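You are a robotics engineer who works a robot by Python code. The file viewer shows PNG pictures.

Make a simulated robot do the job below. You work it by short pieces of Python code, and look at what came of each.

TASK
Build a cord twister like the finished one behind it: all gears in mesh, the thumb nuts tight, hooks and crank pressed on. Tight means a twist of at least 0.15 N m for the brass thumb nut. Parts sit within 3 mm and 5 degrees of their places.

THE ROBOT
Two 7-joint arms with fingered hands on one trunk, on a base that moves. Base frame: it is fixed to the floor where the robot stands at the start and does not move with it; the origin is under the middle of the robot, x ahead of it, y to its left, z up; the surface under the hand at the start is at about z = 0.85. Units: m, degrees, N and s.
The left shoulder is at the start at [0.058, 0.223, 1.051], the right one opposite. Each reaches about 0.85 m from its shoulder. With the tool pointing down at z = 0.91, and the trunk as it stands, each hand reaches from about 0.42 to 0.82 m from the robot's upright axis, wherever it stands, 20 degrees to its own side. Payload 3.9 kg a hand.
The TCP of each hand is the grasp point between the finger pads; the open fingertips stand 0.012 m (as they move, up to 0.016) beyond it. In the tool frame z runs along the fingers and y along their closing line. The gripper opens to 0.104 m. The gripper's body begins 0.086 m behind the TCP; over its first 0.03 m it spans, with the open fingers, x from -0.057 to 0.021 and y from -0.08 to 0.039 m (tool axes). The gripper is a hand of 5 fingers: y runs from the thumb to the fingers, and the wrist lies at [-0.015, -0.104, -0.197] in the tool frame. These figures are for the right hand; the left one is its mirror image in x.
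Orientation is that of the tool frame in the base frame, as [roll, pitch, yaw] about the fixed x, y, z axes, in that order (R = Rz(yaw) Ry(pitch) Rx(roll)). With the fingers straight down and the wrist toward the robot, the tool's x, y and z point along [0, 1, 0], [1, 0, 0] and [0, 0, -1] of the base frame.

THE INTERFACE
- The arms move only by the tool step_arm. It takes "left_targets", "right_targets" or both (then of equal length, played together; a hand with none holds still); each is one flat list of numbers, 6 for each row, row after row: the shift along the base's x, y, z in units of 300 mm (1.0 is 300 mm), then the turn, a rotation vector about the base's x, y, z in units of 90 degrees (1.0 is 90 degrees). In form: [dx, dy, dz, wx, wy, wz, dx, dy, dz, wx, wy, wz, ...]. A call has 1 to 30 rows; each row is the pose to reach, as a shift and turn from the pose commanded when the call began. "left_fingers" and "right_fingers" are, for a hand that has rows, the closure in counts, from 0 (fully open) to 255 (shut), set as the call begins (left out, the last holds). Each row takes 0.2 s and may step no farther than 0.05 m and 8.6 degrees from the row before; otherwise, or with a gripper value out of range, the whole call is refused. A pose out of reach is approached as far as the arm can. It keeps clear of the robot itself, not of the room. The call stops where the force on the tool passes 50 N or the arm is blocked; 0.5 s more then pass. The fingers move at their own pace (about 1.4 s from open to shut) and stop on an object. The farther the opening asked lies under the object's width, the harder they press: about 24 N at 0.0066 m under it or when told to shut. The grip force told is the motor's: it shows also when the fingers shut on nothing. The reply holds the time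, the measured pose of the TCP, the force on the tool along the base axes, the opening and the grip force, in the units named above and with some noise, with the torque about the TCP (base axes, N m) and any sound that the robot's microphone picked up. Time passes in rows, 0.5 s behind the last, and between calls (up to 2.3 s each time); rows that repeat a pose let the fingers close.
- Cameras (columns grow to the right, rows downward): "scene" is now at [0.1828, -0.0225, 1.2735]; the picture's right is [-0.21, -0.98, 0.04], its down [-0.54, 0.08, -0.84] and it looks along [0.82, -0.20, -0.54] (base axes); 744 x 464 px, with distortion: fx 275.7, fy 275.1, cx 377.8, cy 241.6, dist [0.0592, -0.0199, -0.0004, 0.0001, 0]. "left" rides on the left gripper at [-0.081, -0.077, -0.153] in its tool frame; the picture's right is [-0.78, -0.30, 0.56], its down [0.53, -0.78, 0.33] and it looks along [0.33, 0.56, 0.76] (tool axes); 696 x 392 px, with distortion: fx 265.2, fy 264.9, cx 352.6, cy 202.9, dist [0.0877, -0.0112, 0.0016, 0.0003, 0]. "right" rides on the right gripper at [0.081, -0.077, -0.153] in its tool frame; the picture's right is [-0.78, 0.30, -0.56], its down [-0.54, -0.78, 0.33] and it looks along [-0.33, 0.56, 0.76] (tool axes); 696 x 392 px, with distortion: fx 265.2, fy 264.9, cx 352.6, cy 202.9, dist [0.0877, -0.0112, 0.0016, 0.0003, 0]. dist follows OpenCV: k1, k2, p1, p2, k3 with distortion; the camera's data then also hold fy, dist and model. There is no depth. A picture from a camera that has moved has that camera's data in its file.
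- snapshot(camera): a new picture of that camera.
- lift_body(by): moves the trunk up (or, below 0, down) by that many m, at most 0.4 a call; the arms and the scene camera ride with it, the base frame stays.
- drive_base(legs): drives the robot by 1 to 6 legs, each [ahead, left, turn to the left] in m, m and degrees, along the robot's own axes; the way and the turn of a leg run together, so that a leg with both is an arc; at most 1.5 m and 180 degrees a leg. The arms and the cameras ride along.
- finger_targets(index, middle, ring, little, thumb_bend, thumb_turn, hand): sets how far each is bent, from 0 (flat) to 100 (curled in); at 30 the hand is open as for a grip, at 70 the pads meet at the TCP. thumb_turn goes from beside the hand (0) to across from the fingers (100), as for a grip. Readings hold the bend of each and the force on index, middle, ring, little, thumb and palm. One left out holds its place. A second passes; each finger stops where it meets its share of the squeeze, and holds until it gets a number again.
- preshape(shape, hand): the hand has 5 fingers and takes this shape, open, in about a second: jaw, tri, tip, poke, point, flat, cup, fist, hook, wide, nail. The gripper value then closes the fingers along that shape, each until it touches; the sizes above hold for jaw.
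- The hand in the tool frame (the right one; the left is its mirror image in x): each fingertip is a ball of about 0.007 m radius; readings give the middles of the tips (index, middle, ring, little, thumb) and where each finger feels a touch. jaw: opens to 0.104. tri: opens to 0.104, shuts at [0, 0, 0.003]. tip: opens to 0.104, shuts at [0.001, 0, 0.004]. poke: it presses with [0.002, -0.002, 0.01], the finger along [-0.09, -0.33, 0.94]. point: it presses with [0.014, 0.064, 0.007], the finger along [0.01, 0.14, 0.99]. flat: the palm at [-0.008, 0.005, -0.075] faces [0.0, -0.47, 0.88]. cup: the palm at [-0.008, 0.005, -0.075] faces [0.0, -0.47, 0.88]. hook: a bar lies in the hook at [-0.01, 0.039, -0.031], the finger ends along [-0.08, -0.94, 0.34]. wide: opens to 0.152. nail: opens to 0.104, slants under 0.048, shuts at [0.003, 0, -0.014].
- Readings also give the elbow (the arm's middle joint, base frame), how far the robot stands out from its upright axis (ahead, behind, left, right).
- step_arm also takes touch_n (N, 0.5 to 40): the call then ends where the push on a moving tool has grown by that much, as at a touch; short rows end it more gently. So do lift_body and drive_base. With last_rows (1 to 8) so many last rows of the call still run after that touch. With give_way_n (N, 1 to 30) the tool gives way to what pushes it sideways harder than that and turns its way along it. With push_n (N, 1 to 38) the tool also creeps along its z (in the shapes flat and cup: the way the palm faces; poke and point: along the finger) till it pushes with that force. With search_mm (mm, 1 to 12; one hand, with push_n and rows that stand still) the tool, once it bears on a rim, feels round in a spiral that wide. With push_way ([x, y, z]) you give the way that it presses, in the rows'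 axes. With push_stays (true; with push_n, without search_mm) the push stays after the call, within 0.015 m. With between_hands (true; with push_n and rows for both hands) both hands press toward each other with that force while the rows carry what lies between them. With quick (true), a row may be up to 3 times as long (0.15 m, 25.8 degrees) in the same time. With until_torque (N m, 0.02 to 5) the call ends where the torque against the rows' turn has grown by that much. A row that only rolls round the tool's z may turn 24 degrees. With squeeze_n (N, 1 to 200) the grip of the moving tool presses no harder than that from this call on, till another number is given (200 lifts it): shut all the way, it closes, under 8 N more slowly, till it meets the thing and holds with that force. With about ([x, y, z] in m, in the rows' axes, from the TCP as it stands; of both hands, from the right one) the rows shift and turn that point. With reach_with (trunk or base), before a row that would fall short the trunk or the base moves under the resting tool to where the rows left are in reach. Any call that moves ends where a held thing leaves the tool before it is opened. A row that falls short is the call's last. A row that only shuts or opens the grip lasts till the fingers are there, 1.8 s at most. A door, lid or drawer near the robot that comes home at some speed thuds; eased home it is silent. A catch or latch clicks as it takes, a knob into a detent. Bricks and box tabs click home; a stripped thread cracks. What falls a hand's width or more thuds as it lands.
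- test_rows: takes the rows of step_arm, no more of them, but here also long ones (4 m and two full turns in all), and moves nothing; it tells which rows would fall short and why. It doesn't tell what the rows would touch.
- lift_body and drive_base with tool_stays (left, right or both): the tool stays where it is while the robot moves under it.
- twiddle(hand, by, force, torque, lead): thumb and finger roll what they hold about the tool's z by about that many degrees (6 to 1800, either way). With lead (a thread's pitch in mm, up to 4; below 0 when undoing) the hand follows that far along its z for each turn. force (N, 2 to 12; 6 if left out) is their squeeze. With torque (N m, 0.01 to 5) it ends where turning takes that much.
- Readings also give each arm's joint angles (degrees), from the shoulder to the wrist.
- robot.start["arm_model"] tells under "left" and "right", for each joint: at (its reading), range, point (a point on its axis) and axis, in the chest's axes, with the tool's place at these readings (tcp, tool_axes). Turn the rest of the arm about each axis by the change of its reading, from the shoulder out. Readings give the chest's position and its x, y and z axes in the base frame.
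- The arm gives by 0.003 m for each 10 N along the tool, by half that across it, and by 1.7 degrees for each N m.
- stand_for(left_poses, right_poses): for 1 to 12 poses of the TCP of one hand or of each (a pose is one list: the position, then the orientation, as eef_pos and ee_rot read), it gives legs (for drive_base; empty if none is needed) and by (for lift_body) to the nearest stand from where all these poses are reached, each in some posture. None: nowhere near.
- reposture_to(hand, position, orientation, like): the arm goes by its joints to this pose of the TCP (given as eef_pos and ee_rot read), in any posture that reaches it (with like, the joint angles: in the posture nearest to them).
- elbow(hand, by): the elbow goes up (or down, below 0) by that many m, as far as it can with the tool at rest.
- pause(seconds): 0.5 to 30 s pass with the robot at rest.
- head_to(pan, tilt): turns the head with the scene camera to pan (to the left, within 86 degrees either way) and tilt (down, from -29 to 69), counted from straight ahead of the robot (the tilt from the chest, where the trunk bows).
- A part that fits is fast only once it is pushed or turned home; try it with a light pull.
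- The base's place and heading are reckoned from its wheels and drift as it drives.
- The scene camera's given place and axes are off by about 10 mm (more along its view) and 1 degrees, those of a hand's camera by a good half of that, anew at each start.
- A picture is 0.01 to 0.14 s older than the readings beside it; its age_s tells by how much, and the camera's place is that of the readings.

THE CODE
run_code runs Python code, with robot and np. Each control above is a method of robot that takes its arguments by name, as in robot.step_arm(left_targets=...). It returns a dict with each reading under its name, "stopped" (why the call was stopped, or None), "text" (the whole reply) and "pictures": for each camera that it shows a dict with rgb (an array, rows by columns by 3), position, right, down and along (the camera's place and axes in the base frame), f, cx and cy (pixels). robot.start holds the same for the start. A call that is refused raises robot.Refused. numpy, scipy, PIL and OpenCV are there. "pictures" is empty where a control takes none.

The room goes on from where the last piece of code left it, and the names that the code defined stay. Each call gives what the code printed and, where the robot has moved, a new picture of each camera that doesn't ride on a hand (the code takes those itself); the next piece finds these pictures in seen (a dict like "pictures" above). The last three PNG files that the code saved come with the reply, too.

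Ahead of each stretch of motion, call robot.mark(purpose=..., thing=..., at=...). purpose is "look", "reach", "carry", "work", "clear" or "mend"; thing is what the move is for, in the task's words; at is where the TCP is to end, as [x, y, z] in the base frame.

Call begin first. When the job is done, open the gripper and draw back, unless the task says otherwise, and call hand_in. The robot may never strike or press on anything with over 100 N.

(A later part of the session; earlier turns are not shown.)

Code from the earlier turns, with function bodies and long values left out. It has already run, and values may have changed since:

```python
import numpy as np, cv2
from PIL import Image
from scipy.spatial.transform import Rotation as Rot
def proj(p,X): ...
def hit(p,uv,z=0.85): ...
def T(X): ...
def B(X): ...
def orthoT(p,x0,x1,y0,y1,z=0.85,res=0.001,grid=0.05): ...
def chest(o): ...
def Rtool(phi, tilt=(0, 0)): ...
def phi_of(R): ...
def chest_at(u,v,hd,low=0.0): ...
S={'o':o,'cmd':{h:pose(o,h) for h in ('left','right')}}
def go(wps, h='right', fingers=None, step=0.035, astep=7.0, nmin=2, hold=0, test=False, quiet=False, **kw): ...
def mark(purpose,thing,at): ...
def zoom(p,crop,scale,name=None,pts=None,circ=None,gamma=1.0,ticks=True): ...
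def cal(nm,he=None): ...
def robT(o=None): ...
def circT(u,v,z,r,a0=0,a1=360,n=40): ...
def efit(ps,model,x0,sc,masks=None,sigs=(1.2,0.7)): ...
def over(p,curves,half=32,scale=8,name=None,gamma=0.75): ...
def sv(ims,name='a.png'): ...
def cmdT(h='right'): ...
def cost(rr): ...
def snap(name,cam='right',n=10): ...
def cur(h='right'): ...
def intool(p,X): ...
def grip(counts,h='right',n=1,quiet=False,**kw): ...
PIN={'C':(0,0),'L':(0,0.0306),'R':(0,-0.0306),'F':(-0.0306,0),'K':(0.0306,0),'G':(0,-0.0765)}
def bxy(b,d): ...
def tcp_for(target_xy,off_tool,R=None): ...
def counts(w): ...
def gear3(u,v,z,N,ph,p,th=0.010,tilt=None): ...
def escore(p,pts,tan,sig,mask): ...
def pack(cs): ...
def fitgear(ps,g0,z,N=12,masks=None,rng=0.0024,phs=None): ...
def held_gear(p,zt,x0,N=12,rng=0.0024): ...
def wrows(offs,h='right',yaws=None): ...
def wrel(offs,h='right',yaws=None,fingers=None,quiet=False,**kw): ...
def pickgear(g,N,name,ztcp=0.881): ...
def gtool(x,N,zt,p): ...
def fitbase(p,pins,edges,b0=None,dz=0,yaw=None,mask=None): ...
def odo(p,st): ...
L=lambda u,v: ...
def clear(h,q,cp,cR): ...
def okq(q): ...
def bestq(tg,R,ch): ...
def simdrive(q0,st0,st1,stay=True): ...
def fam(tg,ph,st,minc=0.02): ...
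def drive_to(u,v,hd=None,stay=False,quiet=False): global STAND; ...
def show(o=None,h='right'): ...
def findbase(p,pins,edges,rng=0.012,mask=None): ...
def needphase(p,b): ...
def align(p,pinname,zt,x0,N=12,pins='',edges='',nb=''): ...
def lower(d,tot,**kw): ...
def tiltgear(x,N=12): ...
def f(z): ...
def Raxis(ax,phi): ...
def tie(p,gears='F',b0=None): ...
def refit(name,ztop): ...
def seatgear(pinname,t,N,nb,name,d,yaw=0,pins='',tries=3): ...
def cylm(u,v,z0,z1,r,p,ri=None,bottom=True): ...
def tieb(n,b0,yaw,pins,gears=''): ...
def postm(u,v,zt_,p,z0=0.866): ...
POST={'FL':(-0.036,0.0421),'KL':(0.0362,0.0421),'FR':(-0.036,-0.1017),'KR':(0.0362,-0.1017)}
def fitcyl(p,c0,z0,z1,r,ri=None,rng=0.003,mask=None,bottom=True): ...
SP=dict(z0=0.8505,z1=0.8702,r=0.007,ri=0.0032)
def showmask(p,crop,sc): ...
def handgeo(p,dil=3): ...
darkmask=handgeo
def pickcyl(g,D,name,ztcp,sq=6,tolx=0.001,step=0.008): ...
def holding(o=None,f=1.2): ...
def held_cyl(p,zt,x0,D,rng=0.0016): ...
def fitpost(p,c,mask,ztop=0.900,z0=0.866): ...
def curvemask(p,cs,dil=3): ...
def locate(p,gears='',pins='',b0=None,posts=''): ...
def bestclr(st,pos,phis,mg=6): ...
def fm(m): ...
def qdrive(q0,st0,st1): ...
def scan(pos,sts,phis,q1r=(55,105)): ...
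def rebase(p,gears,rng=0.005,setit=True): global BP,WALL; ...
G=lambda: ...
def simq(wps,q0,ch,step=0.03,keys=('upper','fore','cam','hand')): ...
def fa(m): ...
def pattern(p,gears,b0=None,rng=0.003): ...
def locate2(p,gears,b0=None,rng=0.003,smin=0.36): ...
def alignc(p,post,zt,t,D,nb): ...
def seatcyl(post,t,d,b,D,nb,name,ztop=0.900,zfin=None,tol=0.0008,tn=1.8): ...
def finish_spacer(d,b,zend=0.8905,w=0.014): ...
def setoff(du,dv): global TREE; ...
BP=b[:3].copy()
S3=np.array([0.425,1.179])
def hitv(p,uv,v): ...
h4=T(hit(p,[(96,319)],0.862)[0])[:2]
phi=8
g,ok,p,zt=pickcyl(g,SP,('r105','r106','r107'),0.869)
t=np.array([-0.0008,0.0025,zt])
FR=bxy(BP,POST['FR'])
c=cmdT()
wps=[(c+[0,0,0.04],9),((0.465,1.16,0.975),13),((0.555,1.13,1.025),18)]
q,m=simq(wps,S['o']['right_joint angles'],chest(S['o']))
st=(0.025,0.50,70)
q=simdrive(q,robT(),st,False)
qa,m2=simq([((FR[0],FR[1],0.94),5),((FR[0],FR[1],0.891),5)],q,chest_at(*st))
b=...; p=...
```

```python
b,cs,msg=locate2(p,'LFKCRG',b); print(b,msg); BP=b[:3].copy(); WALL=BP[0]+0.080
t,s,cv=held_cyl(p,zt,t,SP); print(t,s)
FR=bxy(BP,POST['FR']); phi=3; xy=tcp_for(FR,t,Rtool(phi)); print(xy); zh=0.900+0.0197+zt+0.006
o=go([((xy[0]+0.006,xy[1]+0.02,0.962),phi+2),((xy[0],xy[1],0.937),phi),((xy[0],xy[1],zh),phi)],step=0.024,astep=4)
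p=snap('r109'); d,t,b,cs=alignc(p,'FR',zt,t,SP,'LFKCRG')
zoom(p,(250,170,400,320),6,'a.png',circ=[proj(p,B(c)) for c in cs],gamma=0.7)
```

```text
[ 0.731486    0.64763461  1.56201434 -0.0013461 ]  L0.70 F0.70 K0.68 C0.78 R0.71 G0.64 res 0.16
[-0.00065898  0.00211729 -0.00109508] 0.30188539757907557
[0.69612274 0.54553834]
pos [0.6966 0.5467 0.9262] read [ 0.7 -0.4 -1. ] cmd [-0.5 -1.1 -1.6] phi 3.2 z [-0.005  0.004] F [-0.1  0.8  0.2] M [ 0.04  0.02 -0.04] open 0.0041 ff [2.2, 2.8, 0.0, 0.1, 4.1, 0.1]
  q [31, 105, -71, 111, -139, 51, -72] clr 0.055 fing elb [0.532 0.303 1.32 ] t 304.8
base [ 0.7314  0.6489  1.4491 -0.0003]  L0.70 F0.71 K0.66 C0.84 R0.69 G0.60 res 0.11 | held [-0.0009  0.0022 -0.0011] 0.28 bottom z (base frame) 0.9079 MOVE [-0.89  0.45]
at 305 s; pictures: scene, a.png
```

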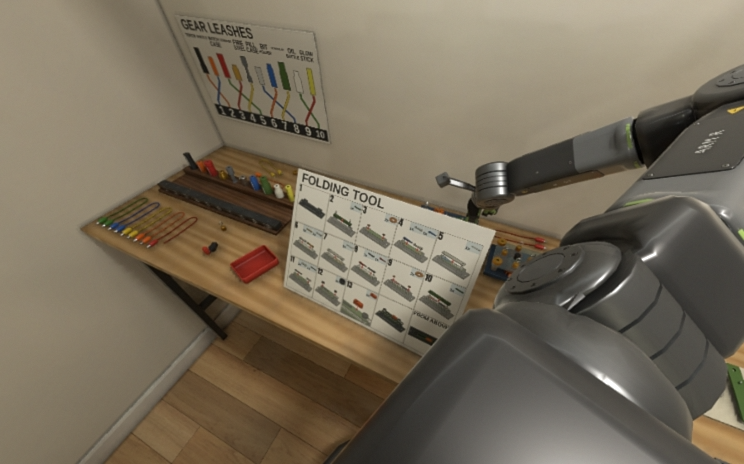

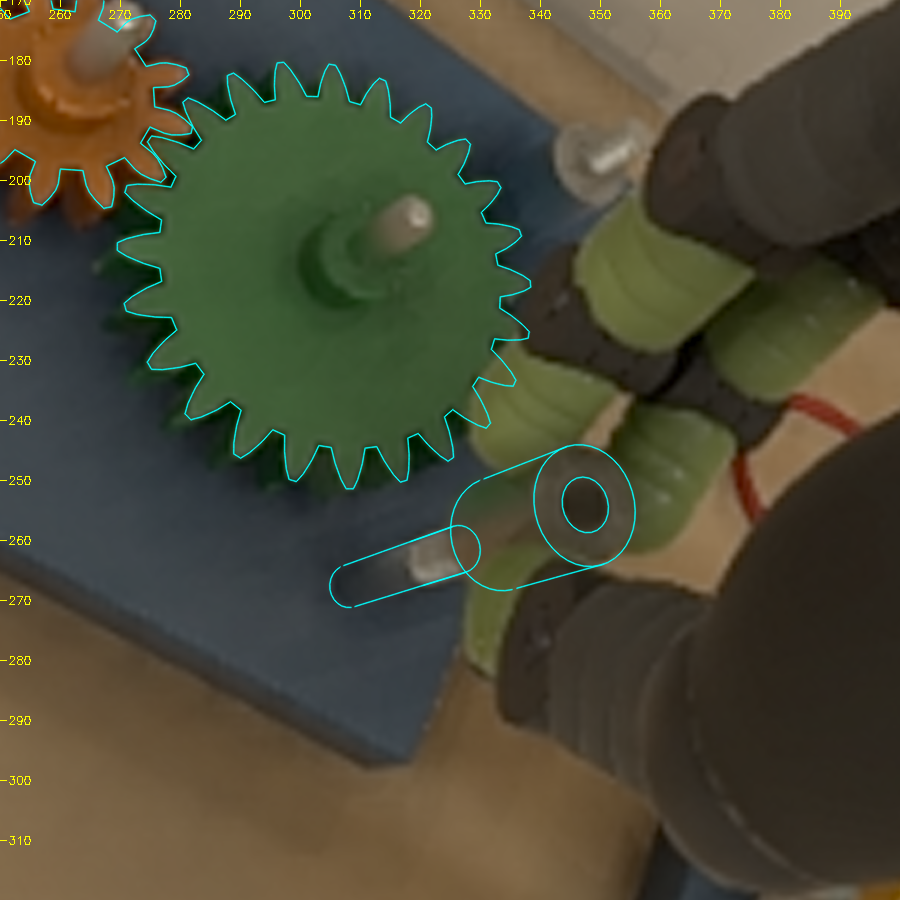

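```python
BP=b[:3].copy()
d,t,b,cs,p,ok=seatcyl('FR',t,d-[0.0002,0.0001],b,SP,'LFKCRG','r110'); print(ok)
sv([zoom(p,(290,215,380,315),7,circ=[proj(p,B(c)) for c in cs],gamma=0.7),zoom(p,(290,215,380,315),7,gamma=0.7)],'b.png')
if ok and np.linalg.norm(d)<0.002 and finish_spacer(d,b,zend=0.894,w=0.015):
    p=snap('r111'); b,cs,msg=locate2(p,'LFKCRG'); print(b,msg); cs=cylm(*bxy(b,POST['FR']),0.866+b[3],0.886+b[3],0.007,p)
    zoom(p,(250,170,400,320),6,'a.png',circ=[proj(p,B(c)) for c in cs],gamma=0.7)
```

```text
base [ 0.731   0.6482  1.4557 -0.0009]  L0.70 F0.72 K0.66 C0.83 R0.69 G0.57 res 0.15 | held [-0.001   0.0023 -0.0011] 0.26 bottom z (base frame) 0.9034 MOVE [ 0.55 -0.24]
pos [0.6958 0.5474 0.9174] read [ 0.4 -0.1 -0.2] cmd [ 0.1 -0.  -0.1] phi 3.2 z [-0.004  0.003] F [0.1 0.3 1.2] M [-0.02 -0.01  0.  ] open 0.0058 ff [2.8, 2.7, 0.0, 0.0, 4.1, 0.0]
  q [31, 104, -71, 110, -140, 51, -71] clr 0.049 fing elb [0.534 0.306 1.315] t 307.6
  STOPPED: stopped in row 7 (right hand): the force on the tool changed by as much as was asked; the commanded pose now l
[[0.0058, 0.0058, 0.004], [-0.0052, 0.0047, 0.004], None, None, [0.0001, -0.0053, 0.0032]]
base [ 0.7312  0.6482  1.4978 -0.0003]  L0.70 F0.72 K0.64 C0.84 R0.70 G0.57 res 0.10 | held [-0.0012  0.0026 -0.0011] 0.27 bottom z (base frame) 0.8991 MOVE [-0.65 -0.81]
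False
at 308 s; pictures: scene, b.png
```

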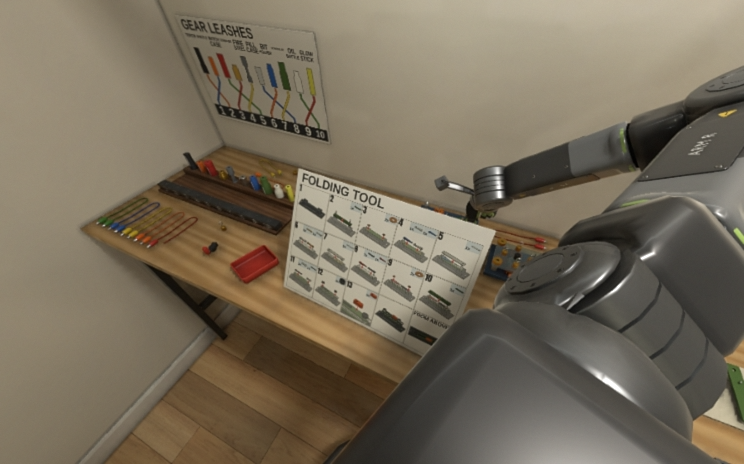

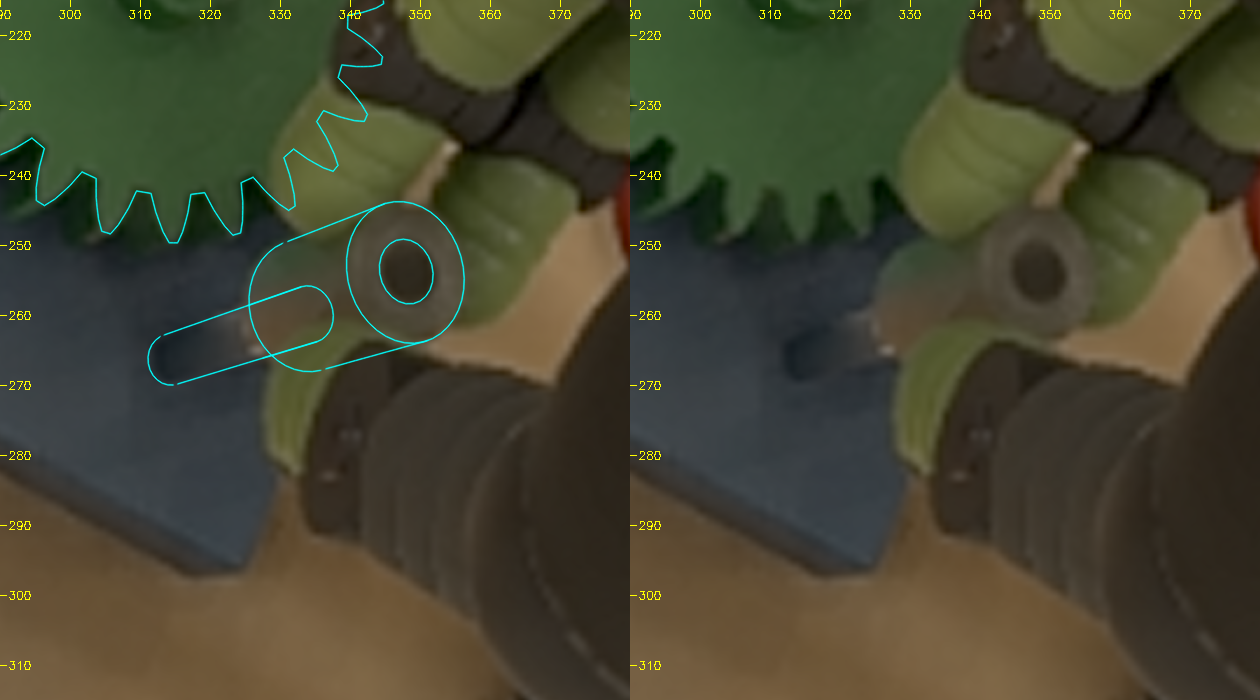

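```python
dd=(-0.0007,-0.0010)
o=wrel([(0,0,0.001),(dd[0],dd[1],0.0015),(dd[0],dd[1],0.0008)]+[(dd[0],dd[1],-z) for z in (0,0.001,0.002,0.003,0.0045,0.006)],touch_n=2.0); print(o.get('right_touch'))
p=snap('r112'); d,t,b,cs=alignc(p,'FR',zt,t,SP,'LFKCRG')
sv([zoom(p,(290,215,380,315),7,circ=[proj(p,B(c)) for c in cs],gamma=0.7),zoom(p,(290,215,380,315),7,gamma=0.7)],'b.png')
if cur()[2]<0.9135 and holding() and np.linalg.norm(d)<0.002 and finish_spacer(d,b,zend=0.894,w=0.015):
    p=snap('r111'); b,cs,msg=locate2(p,'LFKCRG'); print(b,msg); cs=cylm(*bxy(b,POST['FR']),0.866+b[3],0.886+b[3],0.007,p)
    zoom(p,(250,170,400,320),6,'a.png',circ=[proj(p,B(c)) for c in cs],gamma=0.7)
```

```text
pos [0.6948 0.5469 0.9109] read [ 0.7 -0.4 -1.3] cmd [ 0.4 -0.5  0.4] phi 3.2 z [-0.005  0.004] F [ 1.6 -0.1  0.5] M [ 0.   -0.04  0.  ] open 0.006 ff [3.0, 3.7, 0.0, 0.0, 3.8, 0.1]
  q [30, 103, -72, 110, -142, 51, -70] clr 0.045 fing elb [0.536 0.307 1.312] t 310.1
[[0.0048, 0.0059, 0.0039], [-0.0049, 0.0048, 0.0057], None, None, [0.0001, -0.0044, 0.0025]]
base [ 0.7309  0.6488  1.4085 -0.0008]  L0.68 F0.72 K0.63 C0.83 R0.70 G0.55 res 0.12 | held [-0.0009  0.0029 -0.0011] 0.24 bottom z (base frame) 0.8931 MOVE [-0.32  0.07]
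pos [0.6944 0.5463 0.8936] read [ 0.1  1.5 -0.7] cmd [ 0.7  0.1 -0. ] phi 3.2 z [-0.003  0.002] F [ 3.6 -0.9  0.4] M [ 0.03 -0.02  0.01] open 0.0059 ff [4.2, 5.3, 0.0, 0.1, 3.8, 0.0]
  q [30, 101, -73, 109, -144, 50, -67] clr 0.036 fing elb [0.54  0.313 1.302] t 311.6
[[0.0055, 0.0062, 0.0037], [-0.005, 0.0062, 0.0045], None, None, [-0.0004, -0.0041, 0.0029]]
[0.0, 0.0, 0.0, 0.0, 0.0, 0.0] [0.  0.4 0. ]
[ 0.73118504  0.64757294  1.46876766 -0.00082429]  L0.68 F0.73 K0.62 C0.80 R0.70 G0.48 res 0.10
at 313 s; pictures: scene, b.png, a.png
```

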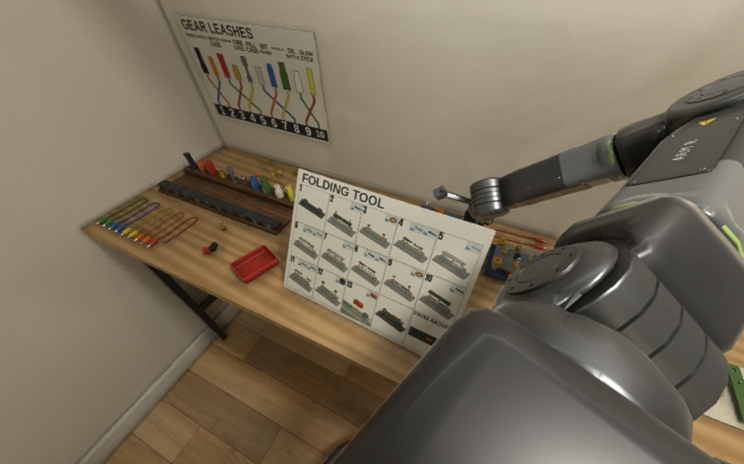

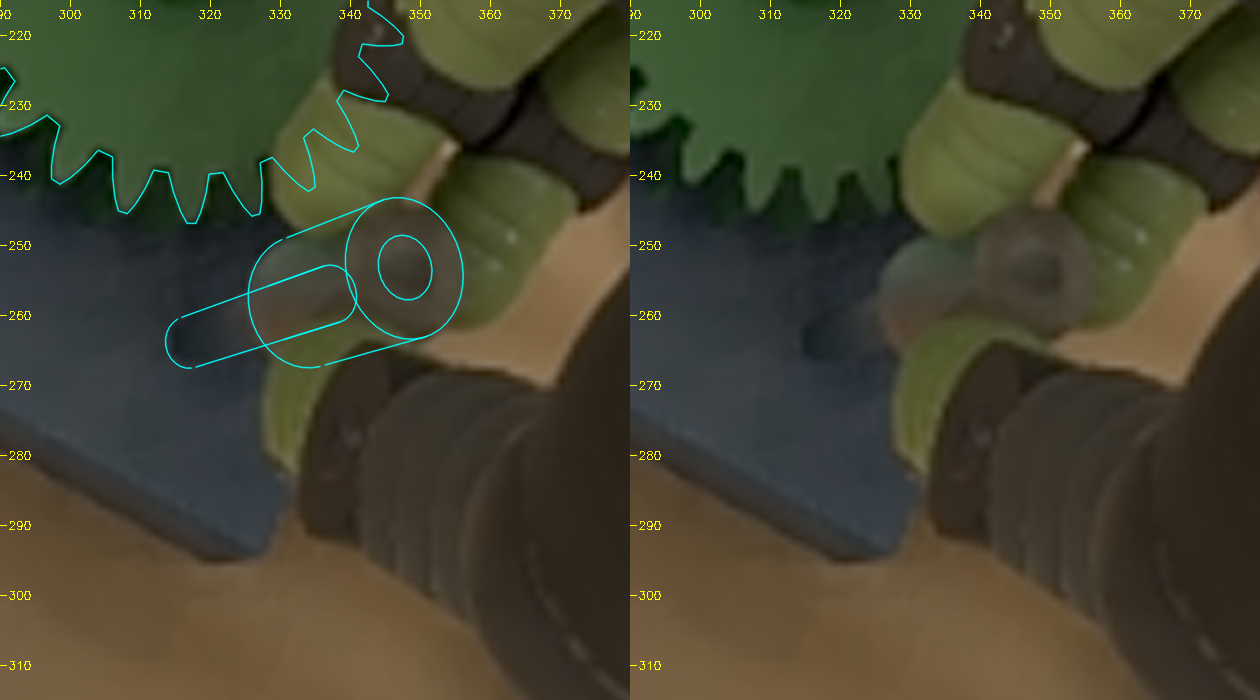

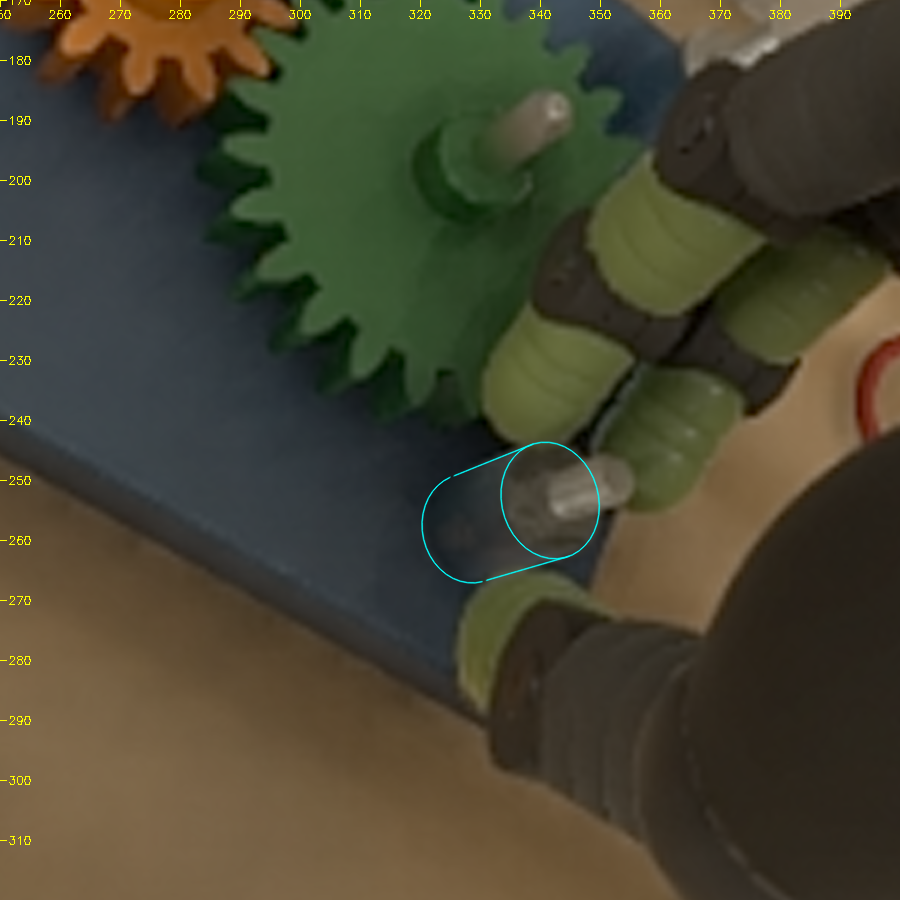

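```python
BP=b[:3].copy()
a=orthoT(cal('r95'),0.57,0.77,0.83,0.98,0.853,0.00022,0.02); Image.fromarray(a).save('a.png')
a=orthoT(cal('r74'),0.57,0.77,0.82,0.97,0.853,0.00022,0.02); Image.fromarray(a).save('b.png')
zoom(cal('r95'),(130,10,370,210),5,'c.png',gamma=0.8)
```

```text
at 313 s; pictures: a.png, b.png, c.png
```

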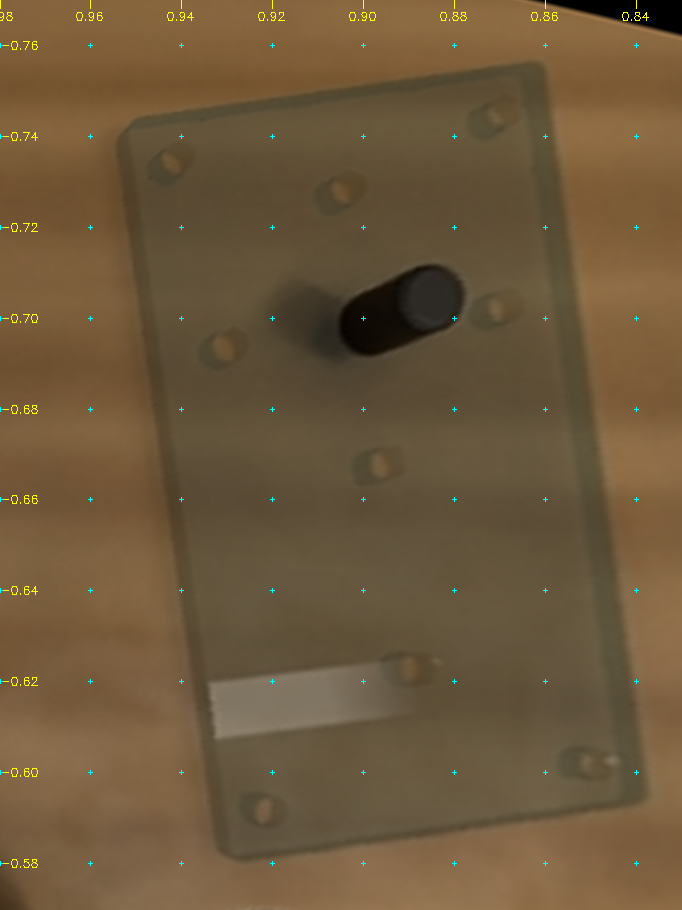

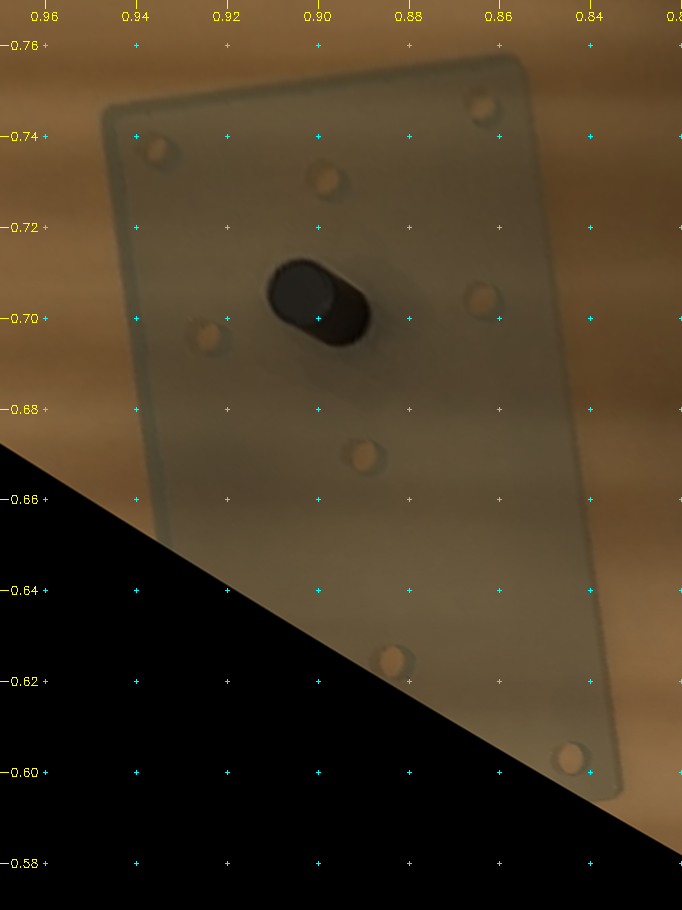

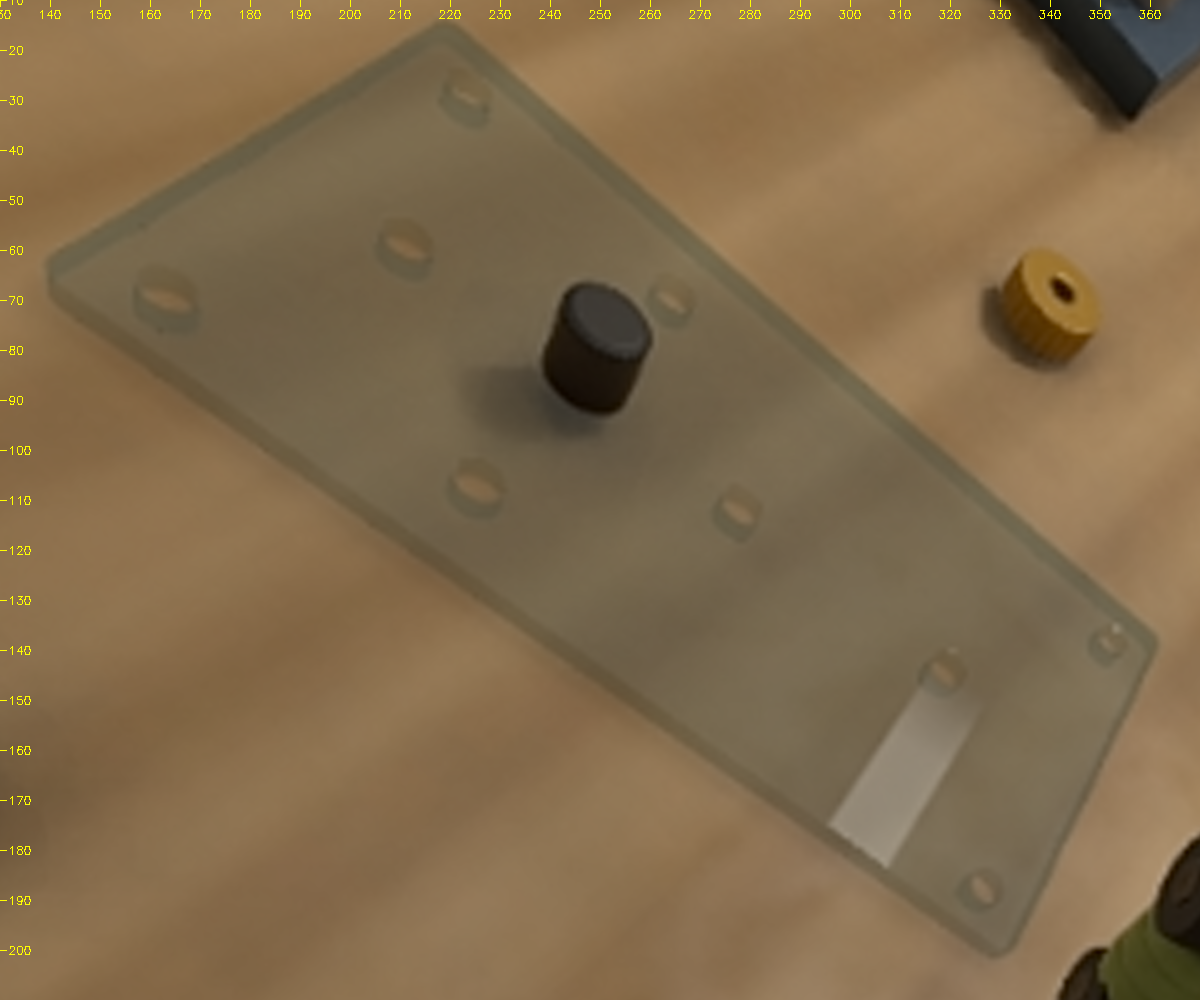

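```python
HOLES={**{k:PIN[k] for k in 'LRFKG'},**POST}
PL=dict(th=0.004,rh=0.004,w=0.046,a=0.052,b=-0.112,rk=0.007,hk=0.014)
def platel(D=None,holes=None,edges=True):
    D=D or PL; cs=[]
    for k in (HOLES if holes is None else holes):
        for z in (0,D['th']): cs.append(circT(*HOLES[k],z,D['rh'],n=18))
    if edges:
        w,a,b_=D['w'],D['a'],D['b']; r=0.004
        for z in (0,D['th']):
            cs+=[np.linspace([s*w,b_+r,z],[s*w,a-r,z],60) for s in (-1,1)]+[np.linspace([-w+r,y,z],[w-r,y,z],34) for y in (a,b_)]
    return cs
def place(cs,x,z0,tilt=(0,0)):
    R=Rot.from_euler('z',x[2],degrees=True).as_matrix()@Rot.from_rotvec(np.radians([tilt[0],tilt[1],0])).as_matrix()
    return [c@R.T+[x[0],x[1],z0] for c in cs]
def platem(x,p,z0=0.8505,D=None,knob=True):
    D=D or PL
    return place(platel(D),x,z0)+(cylm(x[0],x[1],z0+D['th'],z0+D['th']+D['hk'],D['rk'],p) if knob else [])
ims=[]
for nm,x0 in (('r95',[0.6975,0.9005,-82.2]),('r74',[0.700,0.894,-82.2]),('r87',[0.696,0.901,-82.2])):
    p=cal(nm); m=darkmask(p)
    def f(x,p): return platem(x[:3],p,0.8505,dict(th=x[3],rh=x[4],w=x[5],a=x[6],b=x[7],rk=x[8],hk=x[9]))
    x,s=efit([p],lambda x,p:platem(x,p),x0,[5e-4,5e-4,0.3],[m])
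    x,s=efit([p],f,list(x)+list(PL.values()),[3e-4,3e-4,0.2]+[3e-4]*7,[m],sigs=(0.9,0.7,0.7)); print(nm,np.round(x,4),s)
    if nm=='r95': zoom(p,(130,10,370,210),5,'c.png',circ=[proj(p,B(c)) for c in f(x,p)],gamma=0.8)
    if nm=='r74': zoom(p,(0,40,230,250),5,'b.png',circ=[proj(p,B(c)) for c in f(x,p)],gamma=0.8)
```

```text
r95 [  0.6977   0.9009 -81.8559   0.0047   0.0038   0.0458   0.0518  -0.1127   0.0066   0.0146] 0.36527837458425855
r74 [  0.6998   0.8939 -82.4109   0.005    0.0036   0.0462   0.0523  -0.1124   0.0068   0.0143] 0.27088306014060465
r87 [  0.6966   0.9014 -81.9131   0.0046   0.004    0.0457   0.0517  -0.1111   0.0066   0.0145] 0.2568168578442484
at 313 s; pictures: c.png, b.png
```

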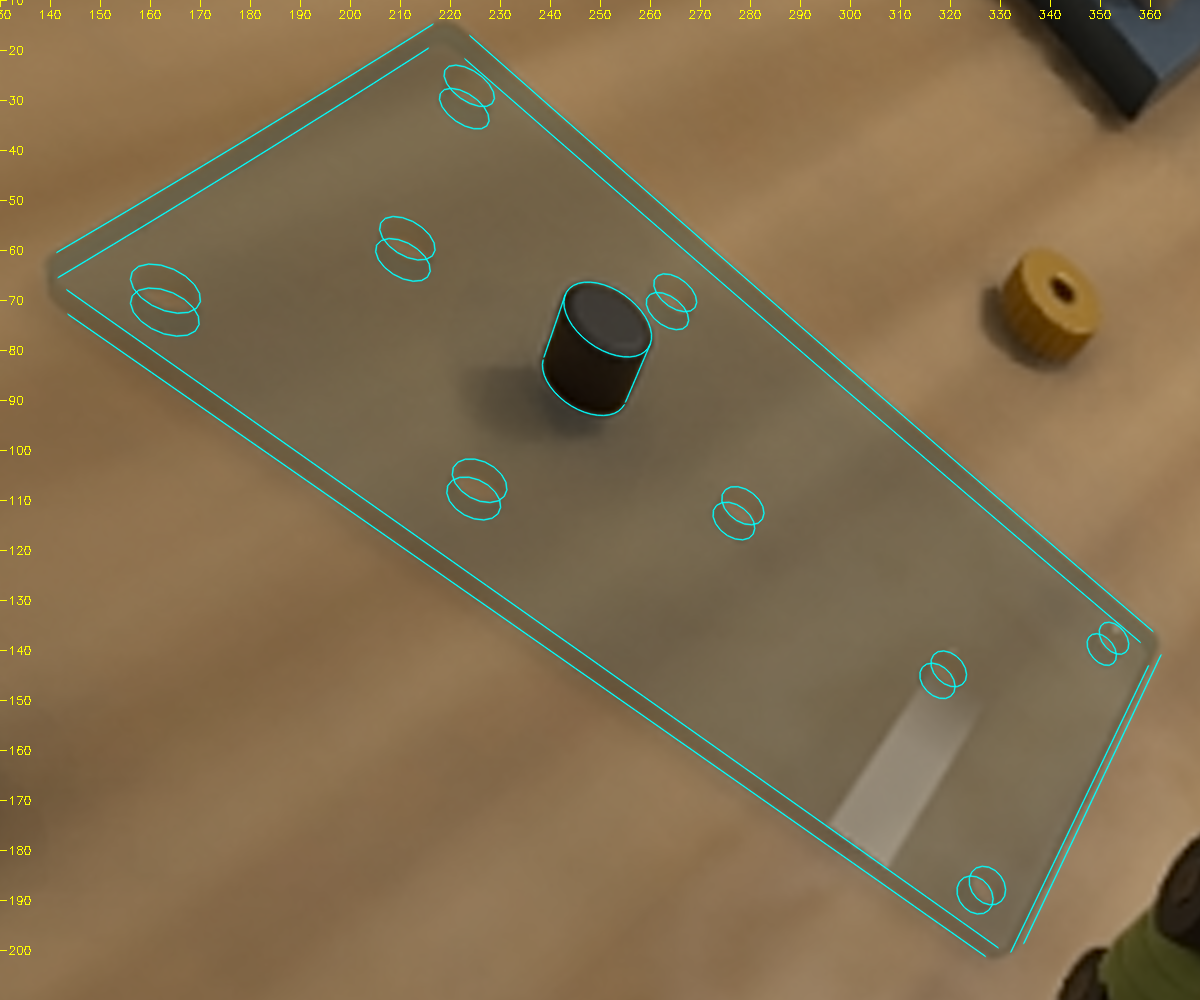

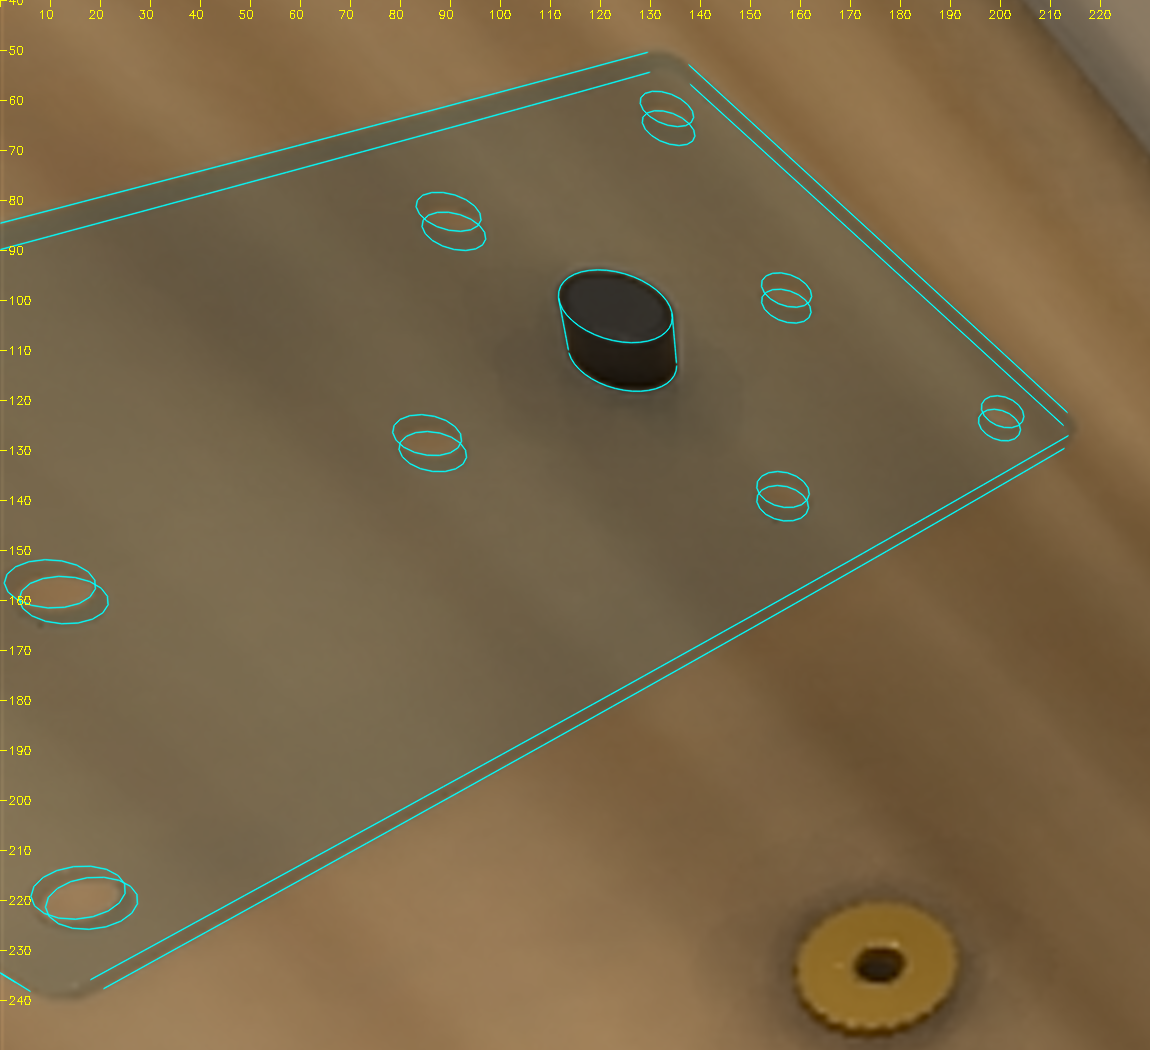

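```python
PL=dict(th=0.0048,rh=0.0038,w=0.0459,a=0.052,b=-0.1123,rk=0.0067,hk=0.0145)
KN=np.array([0.696,0.907]); q0=np.array(S['o']['right_joint angles']); st0=tuple(robT()); ch0=chest(S['o']); c=cur()
qh,m=simq([((c[0],c[1],0.92),3),((0.70,0.64,0.965),-40)],q0,ch0); print(qh.round(0),fa(m))
for st in [(0.03,0.62,72),(0.03,0.66,78),(0.03,0.72,75),(0.03,0.72,82),(0.03,0.78,78)]:
    print(st); q=simdrive(qh,st0,st,False); ch=chest_at(*st)
    for phi in (-70,-50):
        g=KN; qa,m=simq([((g[0],g[1],0.92),phi),((g[0],g[1],0.868),phi)],q,ch); print('  pick',phi,qa.round(0),fa(m))
        qb,m=simq([((g[0],g[1],0.94),phi),((0.72,0.78,0.95),phi+50),((BP[0],BP[1],0.94),phi+84),((BP[0],BP[1],0.904),phi+84)],qa,ch); print('  place',phi+84,qb.round(0),fa(m))
```

```text
[  44.   77.  -52.   93. -131.  104.  -58.] 0.054h e0.000 j6:11 q6:50 dq6 up77 fo56 ha54 ca105 fi44 wa96
(0.03, 0.62, 72)
  drive end [  44.   77.  -52.   93. -131.  104.  -58.] tcp [0.703 0.775 0.965] phi -39 elbow [0.567 0.531 1.202] worst (0.04, 'upper') err 0.000 margin j6 11 min|q6| 104
  pick -70 [  64.   33.  -59.   23. -141.  100.  -50.] -0.030u e0.000 j6:1 q6:100 dq8 up-30 fo-30 ha82 ca120 fi115 wa41
  place 14 [  35.  107.  -82.  104. -144.   34.  -78.] -0.027u e0.000 j6:2 q6:34 dq8 up-27 fo-19 ha80 ca119 fi122 wa41
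  pick -50 [  56.   43.  -56.   48. -145.  100.  -58.] -0.041u e0.000 j6:4 q6:100 dq7 up-41 fo-26 ha75 ca111 fi118 wa80
  place 34 [  36.  108.  -86.  100. -145.   16.  -94.] -0.033u e0.000 j6:5 q6:14 dq9 up-33 fo-17 ha65 ca106 fi125 wa80
(0.03, 0.66, 78)
  drive end [  44.   77.  -52.   93. -131.  104.  -58.] tcp [0.683 0.885 0.965] phi -33 elbow [0.574 0.628 1.202] worst (0.04, 'upper') err 0.000 margin j6 11 min|q6| 104
  pick -70 [  49.   55.  -55.   54. -131.  107.  -39.] -0.023u e0.000 j6:1 q6:105 dq4 up-23 fo1 ha59 ca95 fi115 wa41
  place 14 [  49.  117. -104.  105. -153.   27.  -71.] -0.014u e0.000 j6:1 q6:25 dq9 up-14 fo9 ha80 ca119 fi122 wa41
  pick -50 [  44.   61.  -54.   68. -135.  101.  -49.] -0.014u e0.000 j6:7 q6:101 dq5 up-14 fo15 ha60 ca97 fi118 wa80
  place 34 [  51.  119. -108.  100. -163.    9.  -80.] -0.006u e0.000 j5:1 q6:6 dq8 up-6 fo22 ha65 ca106 fi125 wa80
(0.03, 0.72, 75)
  drive end [  44.   77.  -52.   93. -131.  104.  -58.] tcp [0.694 0.91  0.965] phi -36 elbow [0.571 0.659 1.202] worst (0.04, 'upper') err 0.000 margin j6 11 min|q6| 104
  pick -70 [  42.   61.  -52.   66. -129.  107.  -36.] -0.016u e0.000 j6:1 q6:105 dq3 up-16 fo14 ha75 ca111 fi115 wa41
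  place 14 [  50.  119. -107.  104. -158.   21.  -70.] -0.008u e0.000 j6:1 q6:18 dq9 up-8 fo21 ha80 ca119 fi122 wa41
  pick -50 [  39.   67.  -55.   77. -132.  100.  -46.] -0.002u e0.000 j6:9 q6:99 dq3 up-2 fo29 ha74 ca111 fi118 wa80
  place 34 [  55.  121. -112.   98. -163.    3.  -85.] 0.006u e0.000 j5:1 q6:1 dq8 up6 fo36 ha65 ca106 fi125 wa80
(0.03, 0.72, 82)
  drive end [  44.   77.  -52.   93. -131.  104.  -58.] tcp [0.665 0.99  0.965] phi -29 elbow [0.575 0.726 1.202] worst (0.04, 'upper') err 0.000 margin j6 11 min|q6| 104
  pick -70 [  35.   73.  -54.   72. -118.  101.  -30.] 0.017u e0.000 j6:7 q6:101 dq3 up17 fo44 ha83 ca116 fi90 wa41
  place 14 [  58.  128. -119.  103. -162.   18.  -69.] 0.025u e0.000 j5:2 q6:15 dq10 up25 fo55 ha80 ca119 fi122 wa41
  pick -50 [  32.   79.  -57.   83. -123.   93.  -40.] 0.035u e0.000 j6:12 q6:92 dq3 up35 fo46 ha76 ca111 fi96 wa80
  place 34 [  63.  130. -122.   97. -163.    0.  -88.] 0.043u e0.000 j5:1 q6:0 dq10 up43 fo55 ha65 ca106 fi125 wa80
(0.03, 0.78, 78)
  drive end [  44.   77.  -52.   93. -131.  104.  -58.] tcp [0.683 1.005 0.965] phi -33 elbow [0.574 0.748 1.202] worst (0.039, 'upper') err 0.000 margin j6 11 min|q6| 104
  pick -70 [  33.   77.  -56.   80. -116.   98.  -29.] 0.029u e0.000 j6:11 q6:98 dq4 up29 fo55 ha100 ca120 fi83 wa41
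  place 14 [  60.  129. -120.  100. -163.   12.  -73.] 0.038u e0.000 j5:1 q6:10 dq9 up38 fo62 ha80 ca119 fi122 wa41
  pick -50 [  30.   82.  -59.   89. -123.   90.  -39.] 0.046u e0.000 j6:12 q6:89 dq5 up46 fo52 ha82 ca111 fi92 wa80
  place 34 [  63.  129. -123.   93. -162.   -6.  -92.] 0.055u e0.000 j5:1 q6:3 dq10 up55 fo56 ha65 ca106 fi125 wa80
at 313 s; pictures: none, as the robot has not moved
```

```python
wps=[((c[0],c[1],0.915),3),((0.70,0.555,0.955),-35)]; st=(0.03,0.80,78)
qh,m=simq(wps,q0,ch0); print(qh.round(0),fa(m)); q=simdrive(qh,st0,st,False)
qa,m=simq([((KN[0],KN[1],0.91),-55),((KN[0],KN[1],0.868),-55)],q,chest_at(*st)); print('  pick',qa.round(0),fa(m))
o=go(wps,step=0.02,astep=7)
mark('reach','top plate',(KN[0],KN[1],0.8685))
o=grip(counts(0.025),quiet=True) if False else o
o=drive_to(*st)
p=snap('r113'); Image.fromarray(cv2.resize(p['rgb'],None,fx=2,fy=2,interpolation=cv2.INTER_CUBIC)).save('b.png')
```

```text
[  37.   95.  -60.  105. -125.   86.  -55.] 0.053h e0.000 j5:21 q6:50 dq4 up146 fo56 ha53 ca106 fi43 wa106
  drive end [  37.   95.  -60.  105. -125.   86.  -55.] tcp [0.694 0.94  0.955] phi -28 elbow [0.572 0.698 1.272] worst (0.052, 'fore') err 0.000 margin j6 29 min|q6| 86
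  pick [  33.   85.  -64.   90. -119.   89.  -35.] 0.055u e0.000 j6:22 q6:87 dq3 up55 fo56 ha71 ca111 fi117 wa70
pos [0.6986 0.555  0.9553] read [-0.1  1.2 -0.1] cmd [ 1.4  0.  -0.3] phi -35.5 z [ 0.002 -0.001] F [ 0.2 -0.7  0.6] M [-0.02 -0.01 -0.02] open 0.0148 ff [0.1, 0.1, 0.0, 0.0, 0.0, 0.1]
  q [36, 95, -59, 105, -125, 87, -54] clr 0.076 fore elb [0.549 0.331 1.273] t 315.3
robot [ 0.03   0.805 78.3  ] took 2.6
pos [0.6927 0.9484 0.9556] read [-0.4  0.1 -1.2] cmd [-0.1  0.  -0.4] phi -27.7 z [ 0.002 -0.004] F [ 0.4  0.1 -0.3] M [-0.01 -0.03  0.  ] open 0.0148 ff [0.1, 0.0, 0.0, 0.0, 0.0, 0.0]
  q [36, 95, -59, 105, -125, 87, -54] clr 0.057 fore elb [0.574 0.707 1.273] t 317.9
at 318 s; pictures: scene, b.png
```

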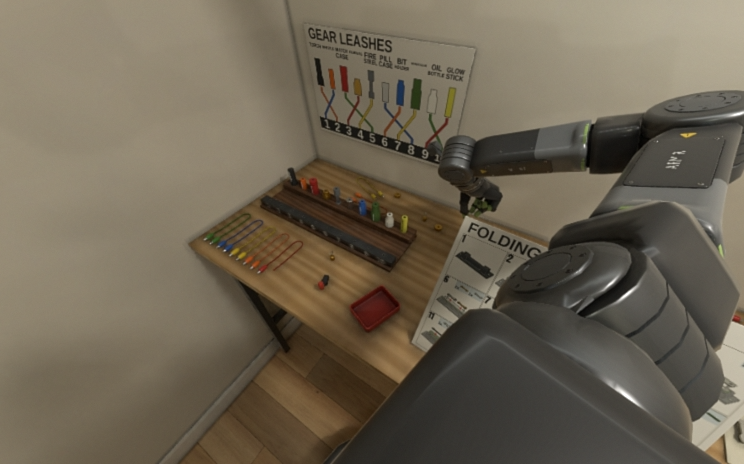

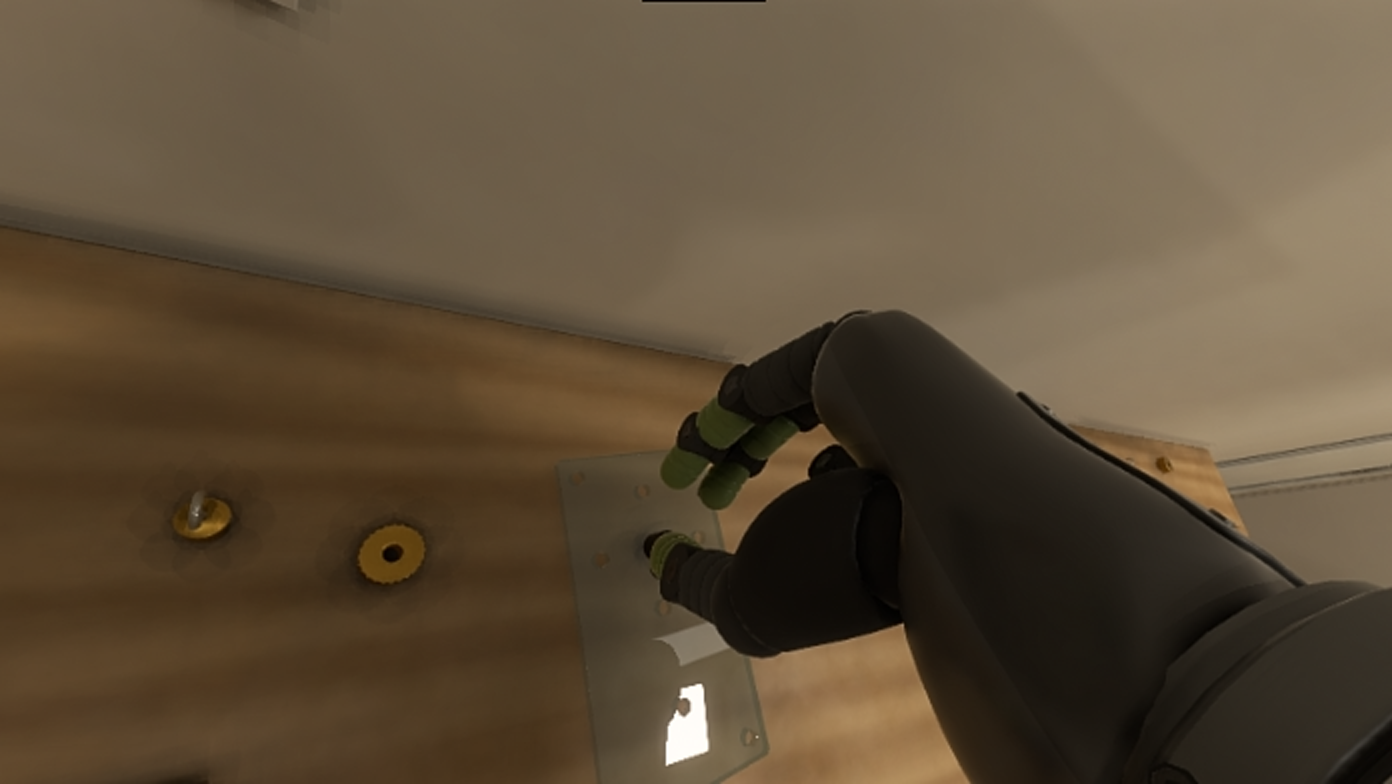

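```python
def fitplate(p,x0,z0=0.8505,rng=0.006):
    m=darkmask(p); k=pack(platem(x0,p,z0)); c=[(escore(p,k[0]+[du,dv,0],k[1],1.1,m),du,dv) for du in np.arange(-rng,rng+1e-6,0.0015) for dv in np.arange(-rng,rng+1e-6,0.0015)]; _,du,dv=max(c)
    return efit([p],lambda x,p:platem(x,p,z0),[x0[0]+du,x0[1]+dv,x0[2]],[5e-4,5e-4,0.3],[m])
p=cal('r113'); xp,s=fitplate(p,[0.696,0.907,-81.8],rng=0.009); print(xp,s)
zoom(p,(260,210,400,392),5,'a.png',circ=[proj(p,B(c)) for c in platem(xp,p)],gamma=0.8)
p0=cal('r107'); P,R=p0['pose']; ims=[]
for ph in (-70,-55,-35):
    X=T(P+R@np.array([0,0.002,0.018])); cs=place(platel(),[X[0],X[1],xp[2]+phi_of(R)-ph],X[2])
    ims.append(zoom(p0,(200,130,480,392),2,circ=[proj(p0,B(c)) for c in cs],gamma=0.7))
sv(ims,'b.png')
```

```text
[  0.69295885   0.90592559 -81.54796314] 0.22331298933633026
at 318 s; pictures: a.png, b.png
```

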